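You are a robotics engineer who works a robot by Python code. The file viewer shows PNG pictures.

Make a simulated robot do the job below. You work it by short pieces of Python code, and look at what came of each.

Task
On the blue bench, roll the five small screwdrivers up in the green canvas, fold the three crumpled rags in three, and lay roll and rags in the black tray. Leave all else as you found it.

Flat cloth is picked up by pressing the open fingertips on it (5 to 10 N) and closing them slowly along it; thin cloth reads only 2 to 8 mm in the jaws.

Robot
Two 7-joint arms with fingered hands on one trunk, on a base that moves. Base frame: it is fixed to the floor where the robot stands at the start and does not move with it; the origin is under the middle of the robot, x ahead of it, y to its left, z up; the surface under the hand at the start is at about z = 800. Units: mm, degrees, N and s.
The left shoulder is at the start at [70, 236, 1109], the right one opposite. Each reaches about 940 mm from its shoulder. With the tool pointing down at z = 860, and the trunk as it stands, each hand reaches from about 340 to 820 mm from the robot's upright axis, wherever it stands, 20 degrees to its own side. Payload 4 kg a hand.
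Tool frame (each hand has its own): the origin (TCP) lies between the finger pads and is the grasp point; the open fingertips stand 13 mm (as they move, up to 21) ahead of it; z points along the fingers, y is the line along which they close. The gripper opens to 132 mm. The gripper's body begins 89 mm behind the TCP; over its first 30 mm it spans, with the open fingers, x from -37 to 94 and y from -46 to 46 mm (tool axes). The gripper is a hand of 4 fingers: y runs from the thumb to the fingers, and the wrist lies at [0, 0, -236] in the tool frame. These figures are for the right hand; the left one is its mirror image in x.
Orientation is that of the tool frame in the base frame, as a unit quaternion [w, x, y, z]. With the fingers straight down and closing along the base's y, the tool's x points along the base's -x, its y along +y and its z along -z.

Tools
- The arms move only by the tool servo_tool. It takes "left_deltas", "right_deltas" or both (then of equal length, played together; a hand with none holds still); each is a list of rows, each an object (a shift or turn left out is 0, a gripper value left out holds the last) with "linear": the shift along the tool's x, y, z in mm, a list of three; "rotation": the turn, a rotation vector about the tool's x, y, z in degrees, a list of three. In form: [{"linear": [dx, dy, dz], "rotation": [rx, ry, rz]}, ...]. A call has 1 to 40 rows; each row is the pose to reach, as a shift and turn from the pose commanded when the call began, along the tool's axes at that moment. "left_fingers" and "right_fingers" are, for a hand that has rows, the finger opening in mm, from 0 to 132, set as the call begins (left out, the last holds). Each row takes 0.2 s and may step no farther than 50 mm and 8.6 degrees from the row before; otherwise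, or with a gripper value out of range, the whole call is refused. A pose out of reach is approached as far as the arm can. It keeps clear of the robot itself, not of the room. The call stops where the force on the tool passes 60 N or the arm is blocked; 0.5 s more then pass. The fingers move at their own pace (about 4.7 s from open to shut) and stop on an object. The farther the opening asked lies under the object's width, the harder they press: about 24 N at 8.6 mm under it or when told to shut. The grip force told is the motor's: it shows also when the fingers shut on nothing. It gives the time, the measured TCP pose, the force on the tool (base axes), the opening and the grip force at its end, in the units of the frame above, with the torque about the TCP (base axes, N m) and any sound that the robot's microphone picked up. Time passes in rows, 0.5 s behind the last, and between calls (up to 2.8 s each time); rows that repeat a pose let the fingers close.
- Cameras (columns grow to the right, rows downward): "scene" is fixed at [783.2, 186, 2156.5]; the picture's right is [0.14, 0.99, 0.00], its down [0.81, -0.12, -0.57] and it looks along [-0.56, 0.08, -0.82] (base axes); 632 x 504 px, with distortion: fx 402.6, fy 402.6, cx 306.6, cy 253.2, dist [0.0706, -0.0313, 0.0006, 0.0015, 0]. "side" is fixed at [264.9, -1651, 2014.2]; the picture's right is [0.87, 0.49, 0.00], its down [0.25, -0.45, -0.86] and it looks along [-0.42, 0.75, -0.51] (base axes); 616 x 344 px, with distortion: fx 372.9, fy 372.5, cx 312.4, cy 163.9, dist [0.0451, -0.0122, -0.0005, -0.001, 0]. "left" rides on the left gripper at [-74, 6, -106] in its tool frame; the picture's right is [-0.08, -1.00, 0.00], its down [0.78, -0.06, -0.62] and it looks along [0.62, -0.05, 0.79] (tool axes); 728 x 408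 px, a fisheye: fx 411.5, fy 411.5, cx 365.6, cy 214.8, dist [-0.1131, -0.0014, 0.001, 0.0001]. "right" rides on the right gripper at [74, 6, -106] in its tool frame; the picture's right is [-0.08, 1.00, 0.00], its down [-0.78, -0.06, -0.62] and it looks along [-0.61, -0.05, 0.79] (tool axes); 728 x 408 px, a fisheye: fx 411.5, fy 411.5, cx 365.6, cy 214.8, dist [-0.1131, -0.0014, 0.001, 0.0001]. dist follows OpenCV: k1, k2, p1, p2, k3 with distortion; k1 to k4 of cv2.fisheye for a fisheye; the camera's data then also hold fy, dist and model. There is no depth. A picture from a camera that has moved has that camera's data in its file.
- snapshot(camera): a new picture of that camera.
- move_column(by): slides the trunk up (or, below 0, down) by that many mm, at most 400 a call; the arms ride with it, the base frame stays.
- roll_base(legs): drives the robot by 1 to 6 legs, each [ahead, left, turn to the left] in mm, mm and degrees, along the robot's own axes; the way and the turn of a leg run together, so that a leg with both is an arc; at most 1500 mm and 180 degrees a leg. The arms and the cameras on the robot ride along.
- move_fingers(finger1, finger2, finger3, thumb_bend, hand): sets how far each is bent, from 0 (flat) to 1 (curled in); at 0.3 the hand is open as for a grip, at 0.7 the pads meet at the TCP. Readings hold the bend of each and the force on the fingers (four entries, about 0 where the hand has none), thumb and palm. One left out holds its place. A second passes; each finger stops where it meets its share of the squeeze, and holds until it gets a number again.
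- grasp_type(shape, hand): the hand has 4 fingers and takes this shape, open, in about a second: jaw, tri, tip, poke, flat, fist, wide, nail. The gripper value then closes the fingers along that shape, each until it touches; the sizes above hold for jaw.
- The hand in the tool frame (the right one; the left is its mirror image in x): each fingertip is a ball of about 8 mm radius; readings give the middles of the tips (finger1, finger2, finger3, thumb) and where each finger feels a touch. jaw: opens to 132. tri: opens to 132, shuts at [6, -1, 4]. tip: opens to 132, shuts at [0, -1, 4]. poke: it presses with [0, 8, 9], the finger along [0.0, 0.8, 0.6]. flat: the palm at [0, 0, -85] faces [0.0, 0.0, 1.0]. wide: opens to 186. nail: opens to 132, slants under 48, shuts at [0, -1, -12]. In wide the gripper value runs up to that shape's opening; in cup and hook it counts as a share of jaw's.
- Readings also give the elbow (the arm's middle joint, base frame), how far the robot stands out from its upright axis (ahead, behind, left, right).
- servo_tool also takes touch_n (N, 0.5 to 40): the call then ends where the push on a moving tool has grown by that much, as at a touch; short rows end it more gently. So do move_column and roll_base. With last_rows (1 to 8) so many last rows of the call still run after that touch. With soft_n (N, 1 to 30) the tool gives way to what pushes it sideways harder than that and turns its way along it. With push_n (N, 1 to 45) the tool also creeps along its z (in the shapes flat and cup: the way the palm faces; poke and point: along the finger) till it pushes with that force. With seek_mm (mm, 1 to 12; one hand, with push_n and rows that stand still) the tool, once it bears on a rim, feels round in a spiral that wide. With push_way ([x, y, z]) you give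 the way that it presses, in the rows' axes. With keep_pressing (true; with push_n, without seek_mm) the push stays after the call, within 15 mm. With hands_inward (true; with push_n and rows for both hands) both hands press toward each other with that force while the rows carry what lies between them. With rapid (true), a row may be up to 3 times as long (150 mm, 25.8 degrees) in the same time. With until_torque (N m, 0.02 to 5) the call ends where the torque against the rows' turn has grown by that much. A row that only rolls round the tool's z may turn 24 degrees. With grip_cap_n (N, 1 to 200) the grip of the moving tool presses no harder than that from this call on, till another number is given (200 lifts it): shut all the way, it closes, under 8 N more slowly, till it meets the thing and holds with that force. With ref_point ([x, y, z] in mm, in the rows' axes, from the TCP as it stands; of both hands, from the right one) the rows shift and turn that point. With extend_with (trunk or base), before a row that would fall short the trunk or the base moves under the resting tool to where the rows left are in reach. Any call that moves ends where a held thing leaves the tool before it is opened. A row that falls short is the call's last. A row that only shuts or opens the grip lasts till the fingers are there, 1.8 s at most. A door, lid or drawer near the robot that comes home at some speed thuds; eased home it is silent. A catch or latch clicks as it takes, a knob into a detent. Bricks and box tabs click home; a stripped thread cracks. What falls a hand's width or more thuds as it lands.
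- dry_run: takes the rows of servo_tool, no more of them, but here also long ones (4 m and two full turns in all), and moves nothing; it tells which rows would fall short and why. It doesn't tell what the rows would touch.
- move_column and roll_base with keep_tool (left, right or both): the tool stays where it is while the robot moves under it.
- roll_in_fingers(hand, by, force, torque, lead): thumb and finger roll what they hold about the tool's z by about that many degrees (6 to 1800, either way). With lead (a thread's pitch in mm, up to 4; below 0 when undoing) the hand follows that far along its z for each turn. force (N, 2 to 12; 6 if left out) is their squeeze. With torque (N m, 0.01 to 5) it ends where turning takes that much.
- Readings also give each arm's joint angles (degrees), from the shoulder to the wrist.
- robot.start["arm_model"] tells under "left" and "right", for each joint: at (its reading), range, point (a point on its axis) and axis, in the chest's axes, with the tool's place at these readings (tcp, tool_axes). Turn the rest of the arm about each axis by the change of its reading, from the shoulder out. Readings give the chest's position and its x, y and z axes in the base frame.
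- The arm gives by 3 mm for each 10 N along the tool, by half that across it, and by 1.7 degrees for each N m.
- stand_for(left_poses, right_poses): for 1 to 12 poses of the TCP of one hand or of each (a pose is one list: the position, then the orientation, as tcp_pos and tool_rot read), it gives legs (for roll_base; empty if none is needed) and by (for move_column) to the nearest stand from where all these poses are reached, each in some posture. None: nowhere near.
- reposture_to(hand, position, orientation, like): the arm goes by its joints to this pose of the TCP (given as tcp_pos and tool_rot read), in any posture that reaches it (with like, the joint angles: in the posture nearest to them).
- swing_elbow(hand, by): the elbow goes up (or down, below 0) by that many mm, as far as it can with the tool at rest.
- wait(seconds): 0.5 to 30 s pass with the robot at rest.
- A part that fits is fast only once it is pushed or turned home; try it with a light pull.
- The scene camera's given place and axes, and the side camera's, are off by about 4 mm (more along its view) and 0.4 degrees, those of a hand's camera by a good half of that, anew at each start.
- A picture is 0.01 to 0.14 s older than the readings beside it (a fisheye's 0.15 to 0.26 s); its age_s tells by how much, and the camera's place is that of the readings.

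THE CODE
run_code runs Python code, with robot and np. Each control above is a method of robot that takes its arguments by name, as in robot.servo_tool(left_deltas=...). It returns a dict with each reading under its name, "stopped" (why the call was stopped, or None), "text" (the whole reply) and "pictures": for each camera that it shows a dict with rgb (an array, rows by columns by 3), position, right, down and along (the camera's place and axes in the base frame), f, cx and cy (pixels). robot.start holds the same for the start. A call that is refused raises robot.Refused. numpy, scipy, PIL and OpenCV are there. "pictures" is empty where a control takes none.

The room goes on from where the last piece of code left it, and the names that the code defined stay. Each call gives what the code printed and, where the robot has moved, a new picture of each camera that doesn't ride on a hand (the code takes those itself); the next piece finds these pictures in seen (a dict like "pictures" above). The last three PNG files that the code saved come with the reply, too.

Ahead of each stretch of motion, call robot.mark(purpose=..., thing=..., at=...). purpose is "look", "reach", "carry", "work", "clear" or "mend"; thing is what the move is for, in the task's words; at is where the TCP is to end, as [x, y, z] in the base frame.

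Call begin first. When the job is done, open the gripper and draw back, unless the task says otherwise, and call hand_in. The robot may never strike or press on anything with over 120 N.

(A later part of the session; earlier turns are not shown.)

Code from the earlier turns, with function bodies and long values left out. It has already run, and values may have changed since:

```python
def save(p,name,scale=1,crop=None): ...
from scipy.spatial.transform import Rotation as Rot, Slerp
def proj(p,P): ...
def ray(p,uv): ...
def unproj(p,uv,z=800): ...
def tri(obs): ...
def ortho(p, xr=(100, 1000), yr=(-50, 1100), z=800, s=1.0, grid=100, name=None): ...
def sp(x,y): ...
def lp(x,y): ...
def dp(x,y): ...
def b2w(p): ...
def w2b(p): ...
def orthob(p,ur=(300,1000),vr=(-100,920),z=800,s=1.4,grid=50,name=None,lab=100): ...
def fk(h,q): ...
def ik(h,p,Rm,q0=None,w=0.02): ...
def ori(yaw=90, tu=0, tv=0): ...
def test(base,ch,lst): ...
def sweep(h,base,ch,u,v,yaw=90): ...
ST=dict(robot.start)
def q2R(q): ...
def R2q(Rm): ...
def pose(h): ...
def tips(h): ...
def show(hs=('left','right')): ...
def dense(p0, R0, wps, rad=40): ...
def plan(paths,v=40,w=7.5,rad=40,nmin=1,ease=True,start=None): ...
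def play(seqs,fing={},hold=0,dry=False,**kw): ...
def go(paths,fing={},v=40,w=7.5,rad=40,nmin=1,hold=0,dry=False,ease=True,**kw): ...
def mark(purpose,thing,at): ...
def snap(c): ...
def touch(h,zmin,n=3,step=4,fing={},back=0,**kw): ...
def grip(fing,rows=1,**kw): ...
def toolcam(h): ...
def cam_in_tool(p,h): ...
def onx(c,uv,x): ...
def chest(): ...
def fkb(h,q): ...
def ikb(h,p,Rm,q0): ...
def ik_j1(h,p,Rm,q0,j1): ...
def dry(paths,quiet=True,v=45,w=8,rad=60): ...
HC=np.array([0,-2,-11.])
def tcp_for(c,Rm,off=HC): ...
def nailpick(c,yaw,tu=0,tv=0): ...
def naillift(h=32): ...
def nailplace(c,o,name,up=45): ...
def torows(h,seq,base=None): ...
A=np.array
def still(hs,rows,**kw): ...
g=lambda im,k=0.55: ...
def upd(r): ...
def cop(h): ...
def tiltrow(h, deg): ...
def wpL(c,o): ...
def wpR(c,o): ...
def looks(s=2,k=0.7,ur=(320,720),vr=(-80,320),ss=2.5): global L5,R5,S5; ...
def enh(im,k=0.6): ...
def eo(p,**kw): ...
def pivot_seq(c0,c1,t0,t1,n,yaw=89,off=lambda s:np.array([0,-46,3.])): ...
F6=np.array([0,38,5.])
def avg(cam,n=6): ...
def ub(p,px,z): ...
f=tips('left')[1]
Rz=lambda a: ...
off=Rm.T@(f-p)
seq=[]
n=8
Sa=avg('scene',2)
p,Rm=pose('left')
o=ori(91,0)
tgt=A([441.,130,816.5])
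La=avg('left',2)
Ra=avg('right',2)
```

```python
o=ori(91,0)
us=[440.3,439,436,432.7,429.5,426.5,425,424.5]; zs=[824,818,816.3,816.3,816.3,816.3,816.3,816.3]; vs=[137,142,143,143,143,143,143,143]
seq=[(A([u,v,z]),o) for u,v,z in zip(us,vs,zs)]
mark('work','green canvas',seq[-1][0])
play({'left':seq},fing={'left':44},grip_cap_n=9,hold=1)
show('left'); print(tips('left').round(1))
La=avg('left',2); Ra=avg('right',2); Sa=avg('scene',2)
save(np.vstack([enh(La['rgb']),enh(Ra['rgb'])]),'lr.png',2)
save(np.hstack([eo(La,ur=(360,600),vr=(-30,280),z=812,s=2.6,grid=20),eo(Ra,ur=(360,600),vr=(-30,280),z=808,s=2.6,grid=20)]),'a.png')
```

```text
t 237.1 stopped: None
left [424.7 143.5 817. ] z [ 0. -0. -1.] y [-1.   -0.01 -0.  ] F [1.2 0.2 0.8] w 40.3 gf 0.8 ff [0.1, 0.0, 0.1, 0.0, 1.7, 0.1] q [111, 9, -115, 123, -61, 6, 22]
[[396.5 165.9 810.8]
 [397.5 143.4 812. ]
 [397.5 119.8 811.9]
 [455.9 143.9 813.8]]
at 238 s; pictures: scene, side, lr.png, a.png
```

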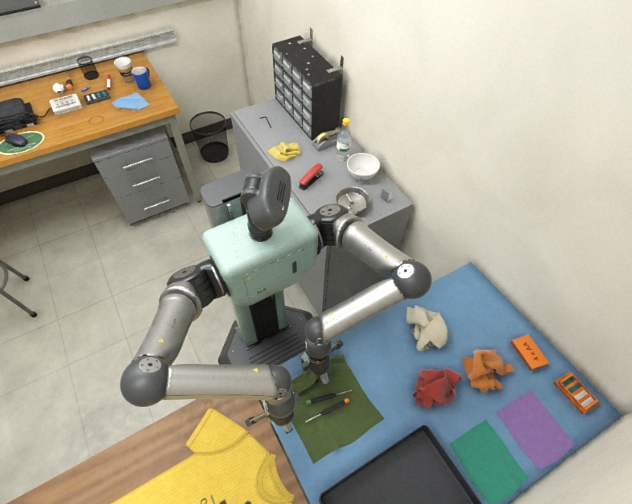

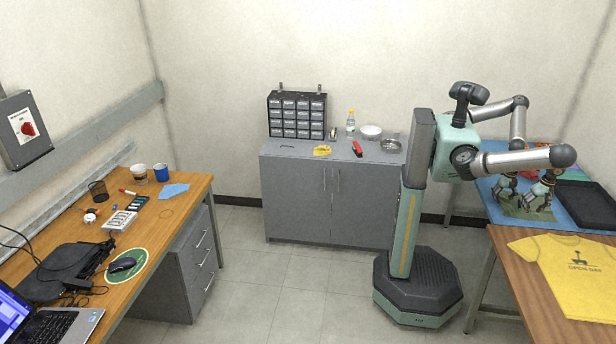

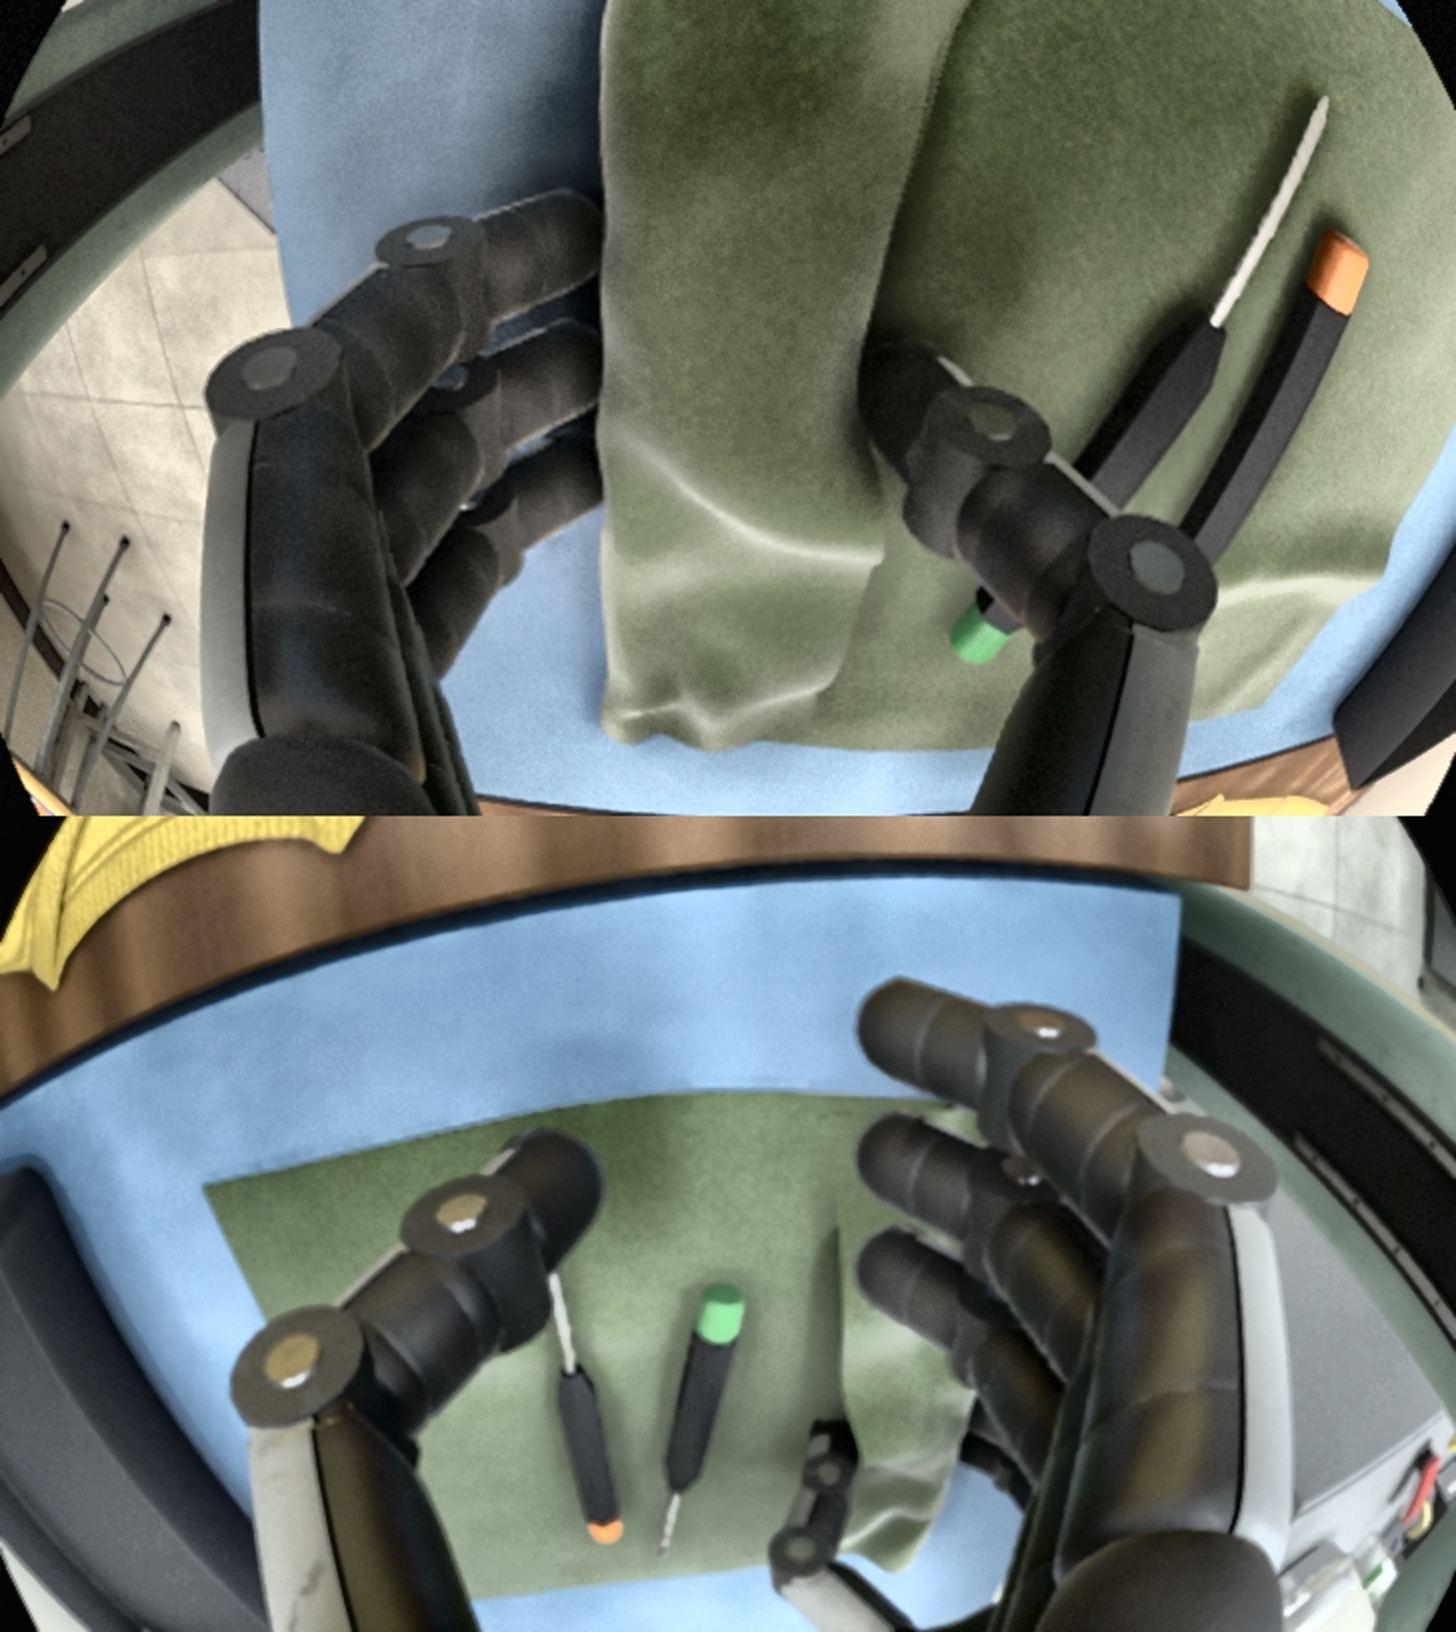

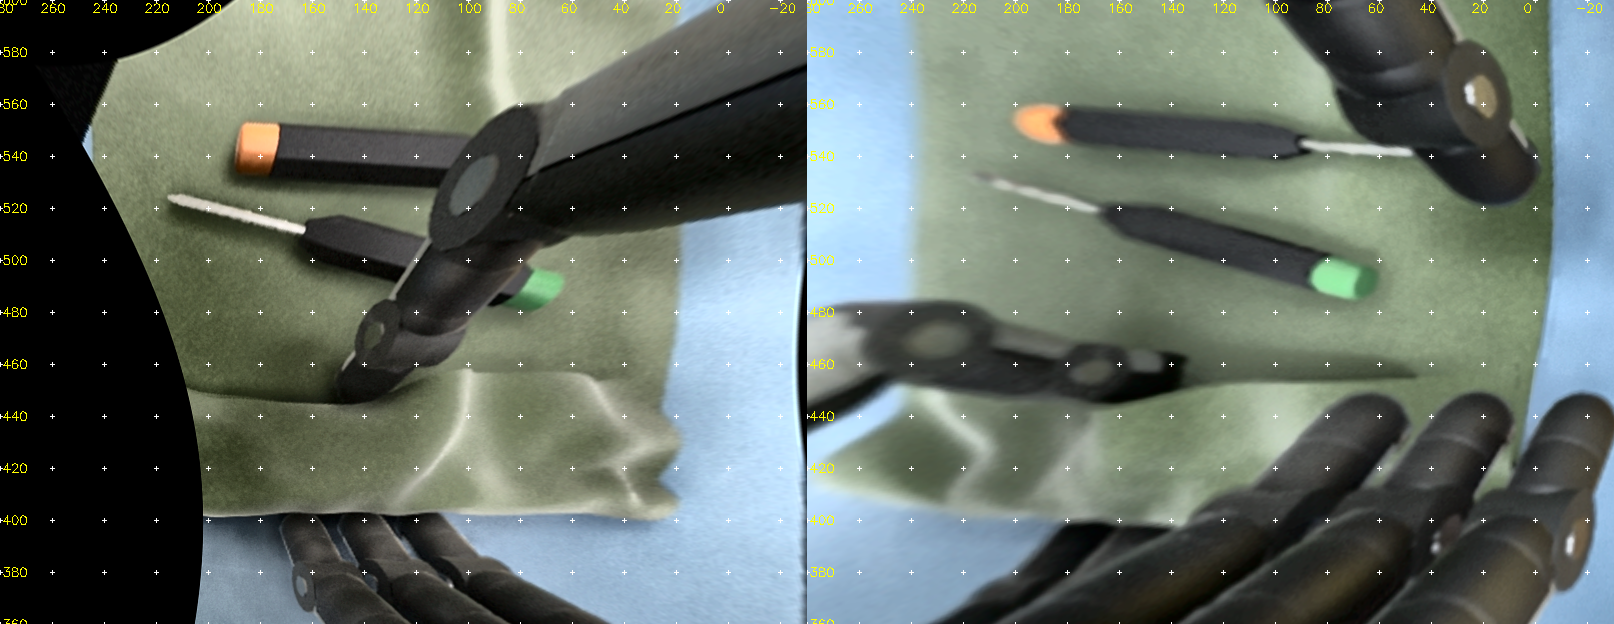

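```python
p,Rm=pose('left')
o=ori(90,4)
def fp(c,o): return (tcp_for(c,o,F6),o)
mark('clear','green canvas',p+[0,0,30])
play({'left':[(p,Rm),(p+[0,0,1],Rm),(p+[0,0,7],Rm)]},fing={'left':60},grip_cap_n=200)
p,Rm=pose('left')
mark('work','orange screwdriver',fp((597,120,811),o)[0])
go({'left':[(p+[0,0,18],Rm),fp((500,122,838),o),fp((520,120,826),o),fp((526,120,812),o)]},v=22,rad=14)
go({'left':[fp((597,120,811.5),o)]},v=11)
show('left'); print(tips('left').round(1))
La=avg('left',2); Ra=avg('right',2); Sa=avg('scene',2)
save(np.vstack([enh(La['rgb']),enh(Ra['rgb'])]),'lr.png',2)
save(np.hstack([eo(La,ur=(360,680),vr=(-30,280),z=808,s=2.6,grid=20),eo(Sa,ur=(360,680),vr=(-30,280),z=808,s=2.6,grid=20)]),'a.png')
```

```text
t 243.6 stopped: None
left [634.7 118.9 818.7] z [ 0.06 -0.   -1.  ] y [-1.    0.01 -0.06] F [ 0.6 -0.2  0.2] w 58.9 gf 0.1 ff [0.1, 0.1, 0.0, 0.0, 0.0, 0.0] q [109, 0, -124, 81, -58, 20, -9]
[[596.8 141.6 809.4]
 [596.8 118.6 812.1]
 [596.2  96.5 811.4]
 [672.9 118.6 816.8]]
at 244 s; pictures: scene, side, lr.png, a.png
```

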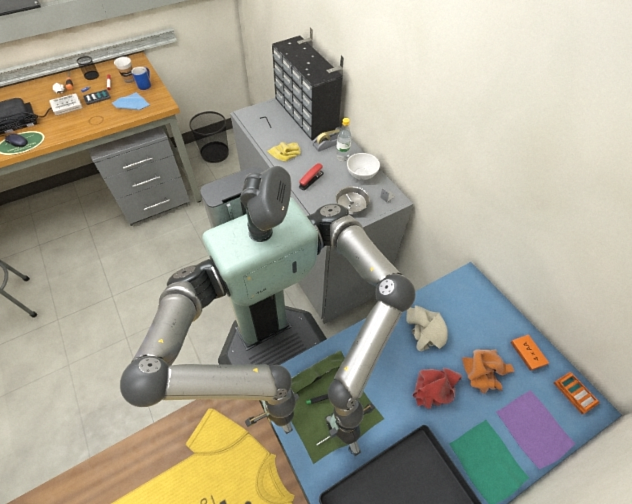

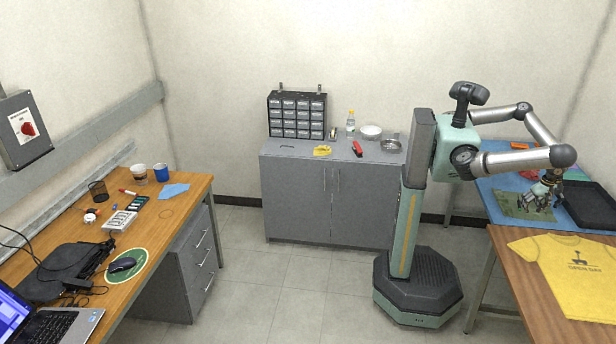

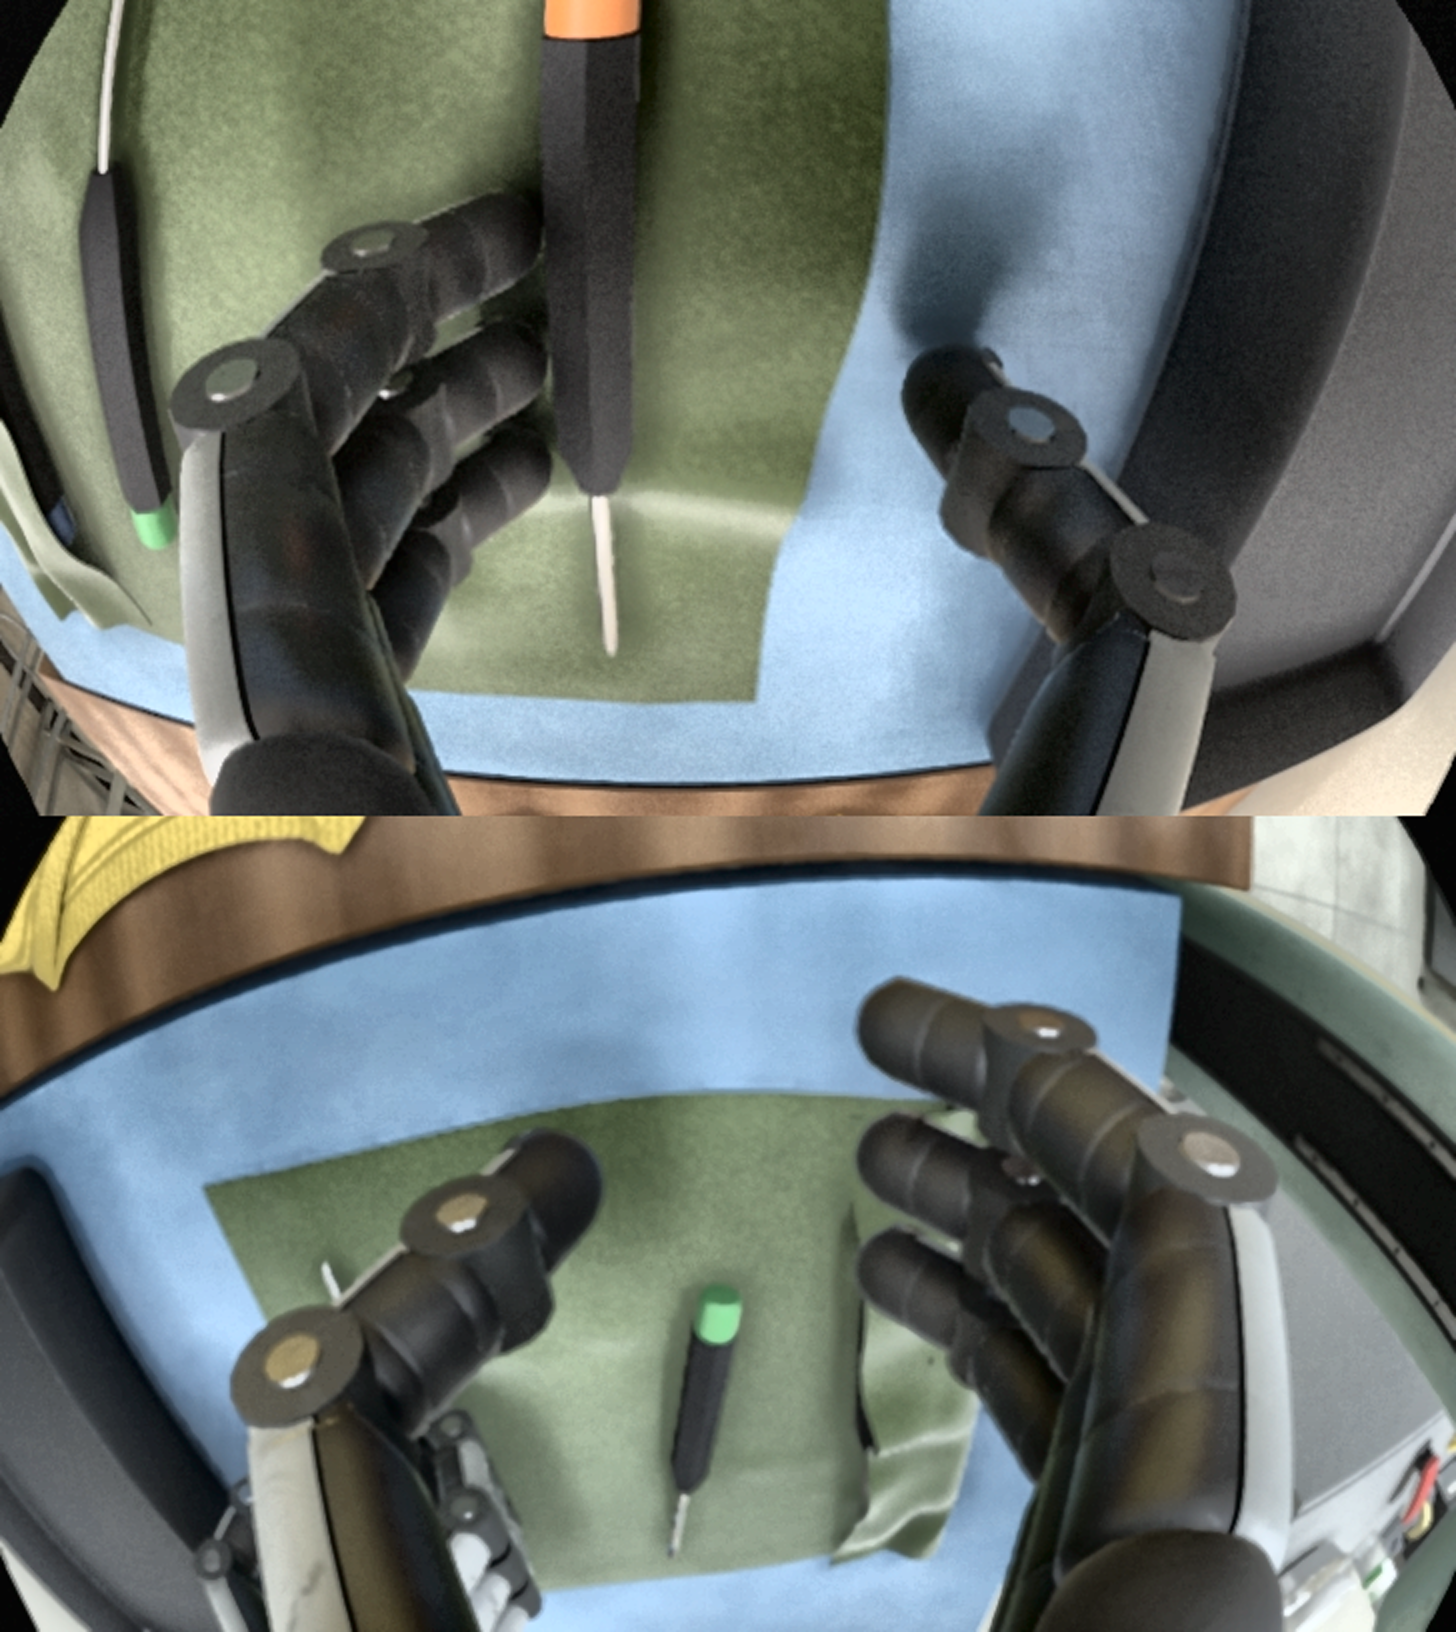

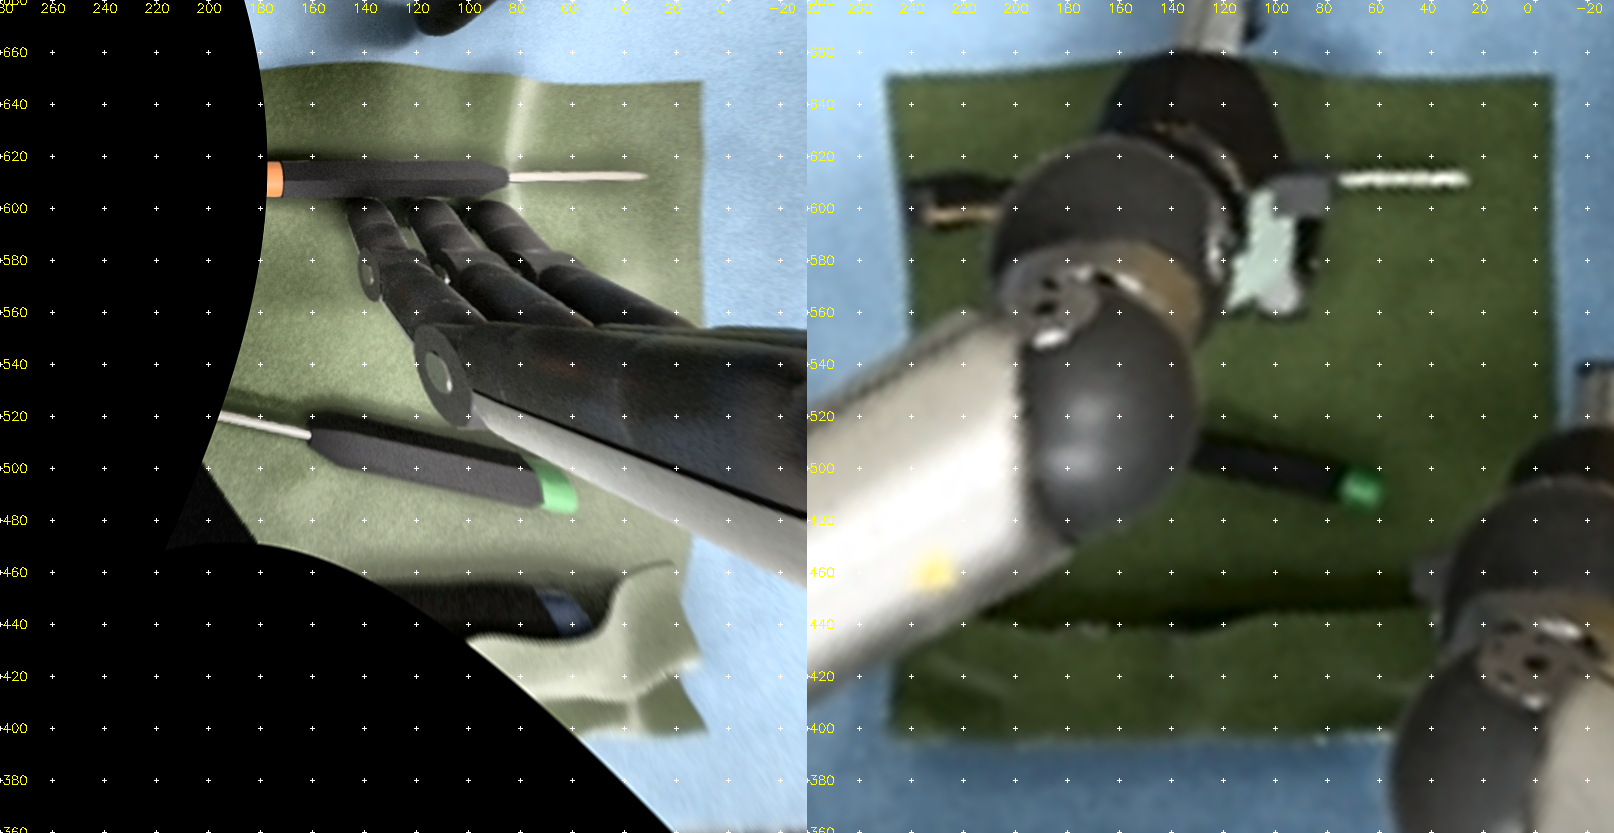

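```python
p,Rm=pose('left')
o=ori(90,4); o2=ori(90,14)
mark('work','green screwdriver',fp((553,112,811.5),o2)[0])
go({'left':[(p+[-10,0,20],Rm),fp((490,112,838),o),fp((476,112,828),o),fp((476,112,812),o)]},v=24,rad=12)
go({'left':[fp((490,112,811.8),ori(90,7)),fp((512,112,811.8),o2),fp((553,112,811.8),o2)]},v=11,rad=5)
show('left'); print(tips('left').round(1))
La=avg('left',2); Ra=avg('right',2); Sa=avg('scene',2)
save(np.vstack([enh(La['rgb']),enh(Ra['rgb'])]),'lr.png',2)
save(np.hstack([eo(La,ur=(360,680),vr=(-30,280),z=808,s=2.6,grid=20),eo(Sa,ur=(360,680),vr=(-30,280),z=808,s=2.6,grid=20)]),'a.png')
print(HC)
```

```text
t 247.9 stopped: None
left [588.1 111.1 826. ] z [ 0.24 -0.01 -0.97] y [-0.97 -0.   -0.24] F [ 0.6 -0.3  0. ] w 58.9 gf 0.0 ff [0.0, 0.1, 0.0, 0.1, 0.1, 0.0] q [112, 3, -121, 100, -59, 3, 6]
[[552.4 133.4 809.9]
 [552.  110.5 812.6]
 [551.7  88.4 811.9]
 [626.  111.  831.1]]
[  0.  -2. -11.]
at 248 s; pictures: scene, side, lr.png, a.png
```

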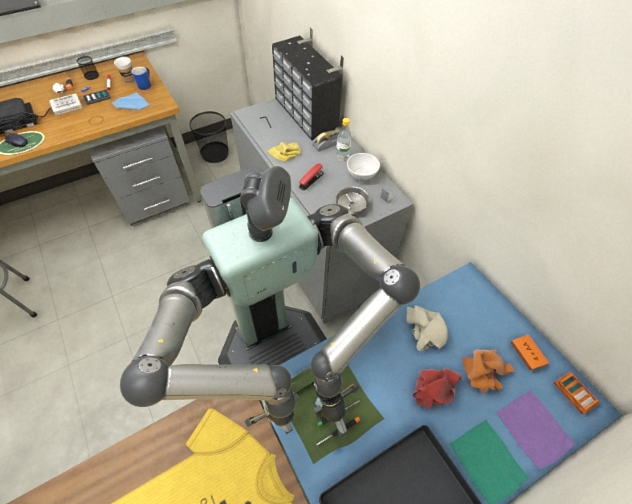

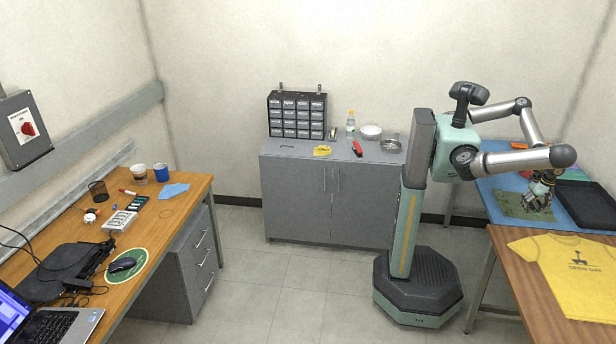

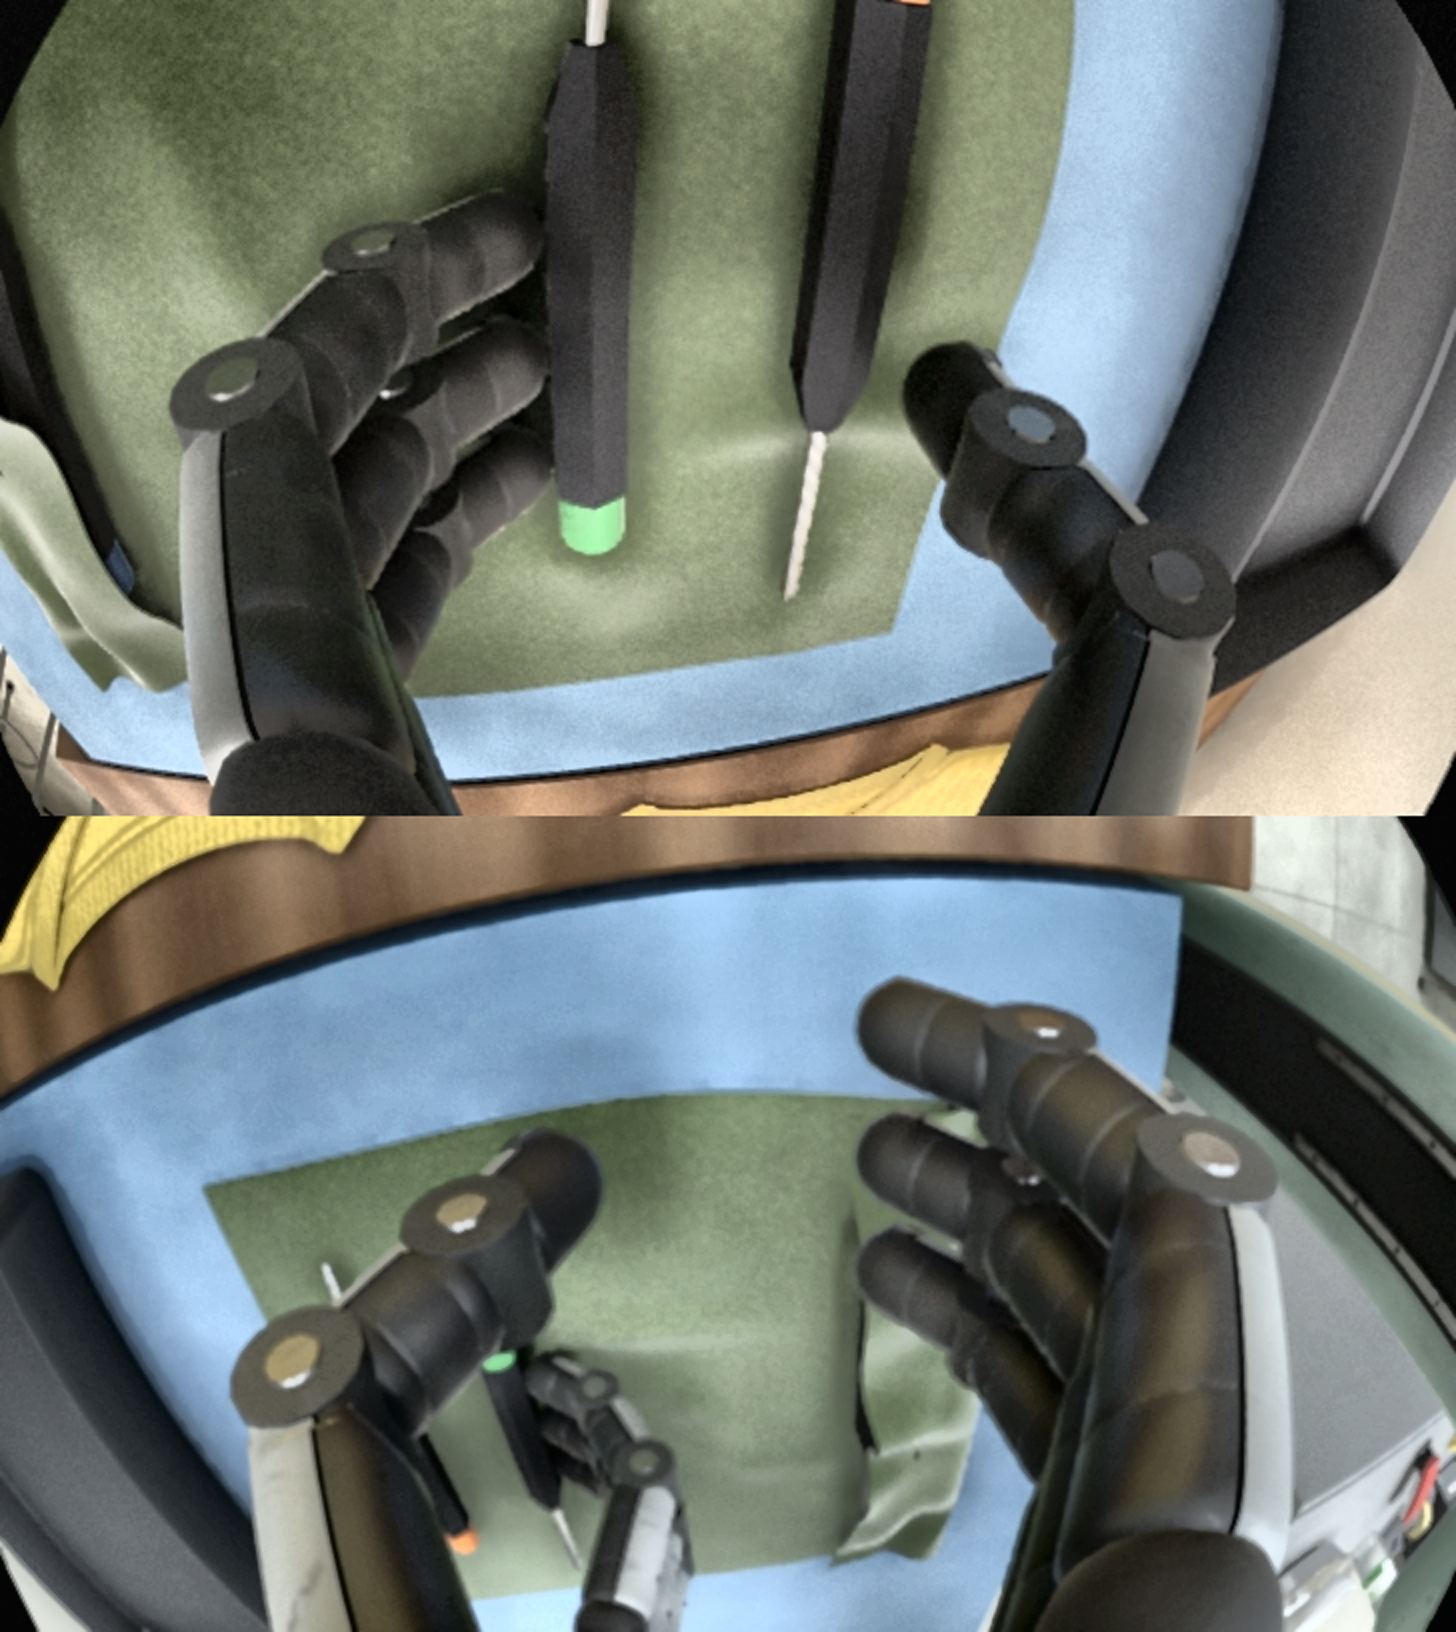

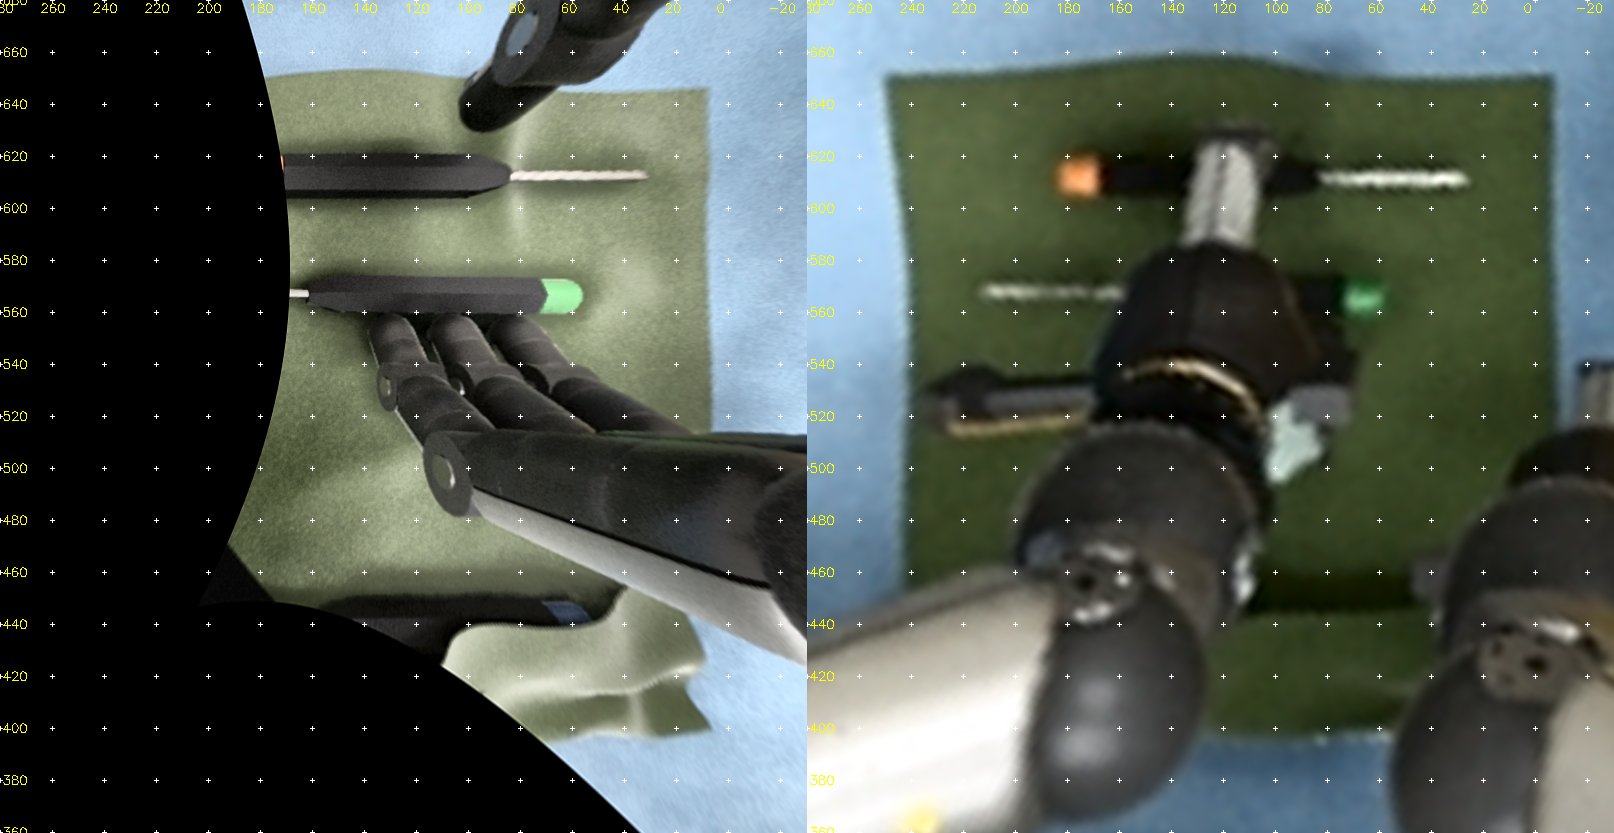

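```python
p,Rm=pose('left'); o=ori(90,0)
mark('reach','orange screwdriver',(611,128,797))
go({'left':[(p+[-3,0,16],Rm),(A([611,128,850.]),o)]},v=22,rad=12)
upd(robot.grasp_type(shape='nail',hand='left'))
show('left'); print(tips('left').round(1))
play({'left':[(A([611,128,850-30*(i+1)/19]),o) for i in range(19)]},fing={'left':24})
show('left'); print(tips('left').round(1), ST['left_fingertips'])
La=avg('left',2)
save(enh(La['rgb']),'lr.png',2)
save(eo(La,ur=(360,680),vr=(-30,280),z=808,s=2.6,grid=20),'a.png')
```

```text
t 250.3 stopped: None
left [611.2 128.1 850.5] z [-0.  0. -1.] y [-1.  0.  0.] F [ 1.4 -0.1  0.1] w 130.7 gf 0.1 ff [0.1, 0.0, 0.0, 0.0, 0.0, 0.0] q [112, 3, -121, 84, -62, 25, -8]
[[515.1 151.2 857.6]
 [538.5 128.  845.4]
 [513.9 104.9 858.1]
 [683.2 127.9 845. ]]
t 254.4 stopped: None
left [611.2 127.7 819.2] z [-0.01 -0.   -1.  ] y [-1.    0.    0.01] F [ 0.9 -0.   0.1] w 23.6 gf 0.0 ff [0.0, 0.0, 0.0, 0.1, 0.0, 0.0] q [109, 2, -122, 83, -60, 22, -8]
[[508.7 150.8 831.9]
 [591.  127.9 830.3]
 [509.9 104.4 831.3]
 [633.8 127.8 831. ]] [[-23.1, 102.6, -12.1], [-0.2, 20.3, -11.0], [23.3, 101.4, -11.4], [-0.1, -22.5, -11.9]]
at 254 s; pictures: scene, side, lr.png, a.png
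```

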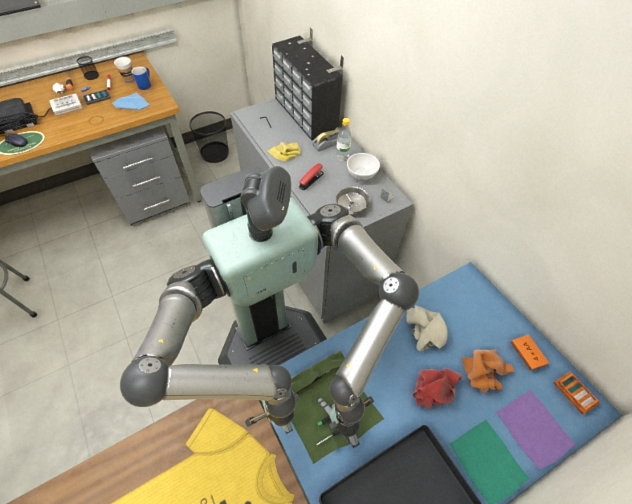

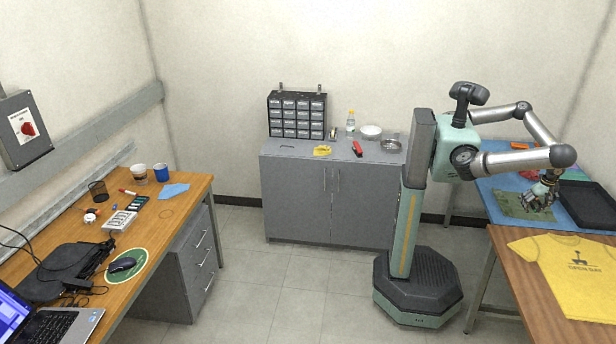

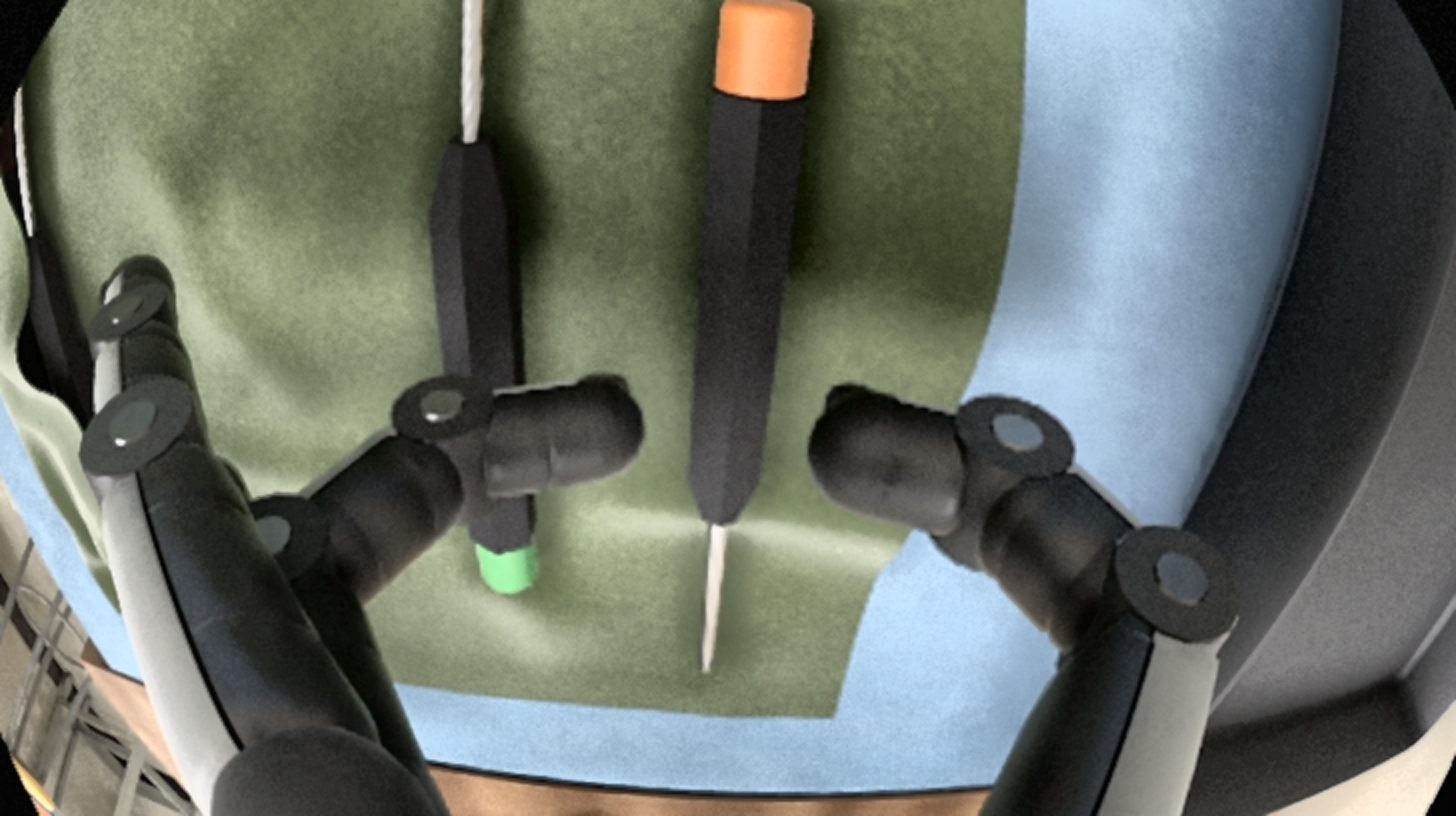

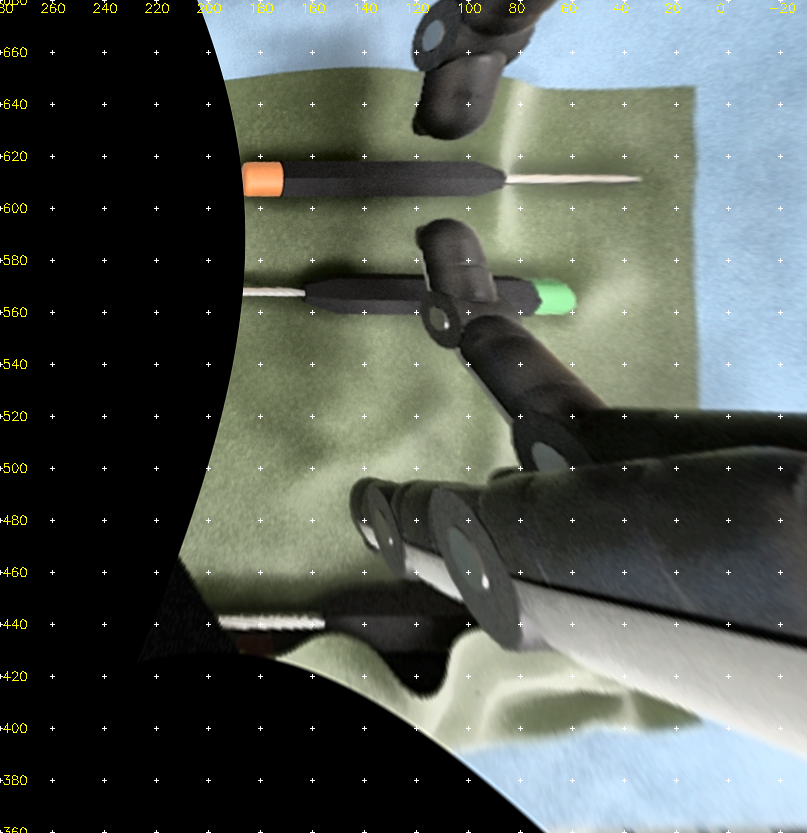

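```python
o=ori(90,0)
mark('reach','orange screwdriver',(631,131,797))
seq=[(A([611.2+15*t,128+4*t,820+1*np.sin(np.pi*t)-2.5*t*t]),o) for t in np.linspace(0.2,1,5)]
seq+=[(A([u,132,817.3]),o) for u in (630,636,642,647,650)]
play({'left':seq},fing={'left':52})
show('left'); print(tips('left').round(1))
seq=[(A([650-19*t,132-3*t,818.5-3*t]),o) for t in np.linspace(0.2,1,5)]
play({'left':seq},fing={'left':24})
show('left'); print(tips('left').round(1))
La=avg('left',2)
save(enh(La['rgb']),'lr.png',2)
save(eo(La,ur=(360,680),vr=(-30,280),z=808,s=2.6,grid=20),'a.png')
```

```text
t 256.8 stopped: None
left [649.9 132.5 817.8] z [ 0.  0. -1.] y [-1.  0. -0.] F [ 1.   0.4 -0.4] w 50.9 gf 0.1 ff [0.1, 0.0, 0.0, 0.1, 0.1, 0.0] q [108, -1, -125, 74, -60, 26, -14]
[[547.3 155.8 829.5]
 [616.3 133.2 825.3]
 [548.4 109.4 828.6]
 [686.6 132.3 827.6]]
t 258.3 stopped: None
left [631.1 128.8 815.3] z [-0. -0. -1.] y [-1.  0.  0.] F [ 1.1 -0.1 -0.6] w 21.7 gf 0.1 ff [0.1, 0.1, 0.0, 0.0, 0.1, 0.0] q [108, 1, -124, 78, -60, 24, -12]
[[533.1 152.2 823.7]
 [616.4 129.2 828.5]
 [532.2 105.1 824.5]
 [651.3 128.9 828. ]]
at 258 s; pictures: scene, side, lr.png, a.png
```

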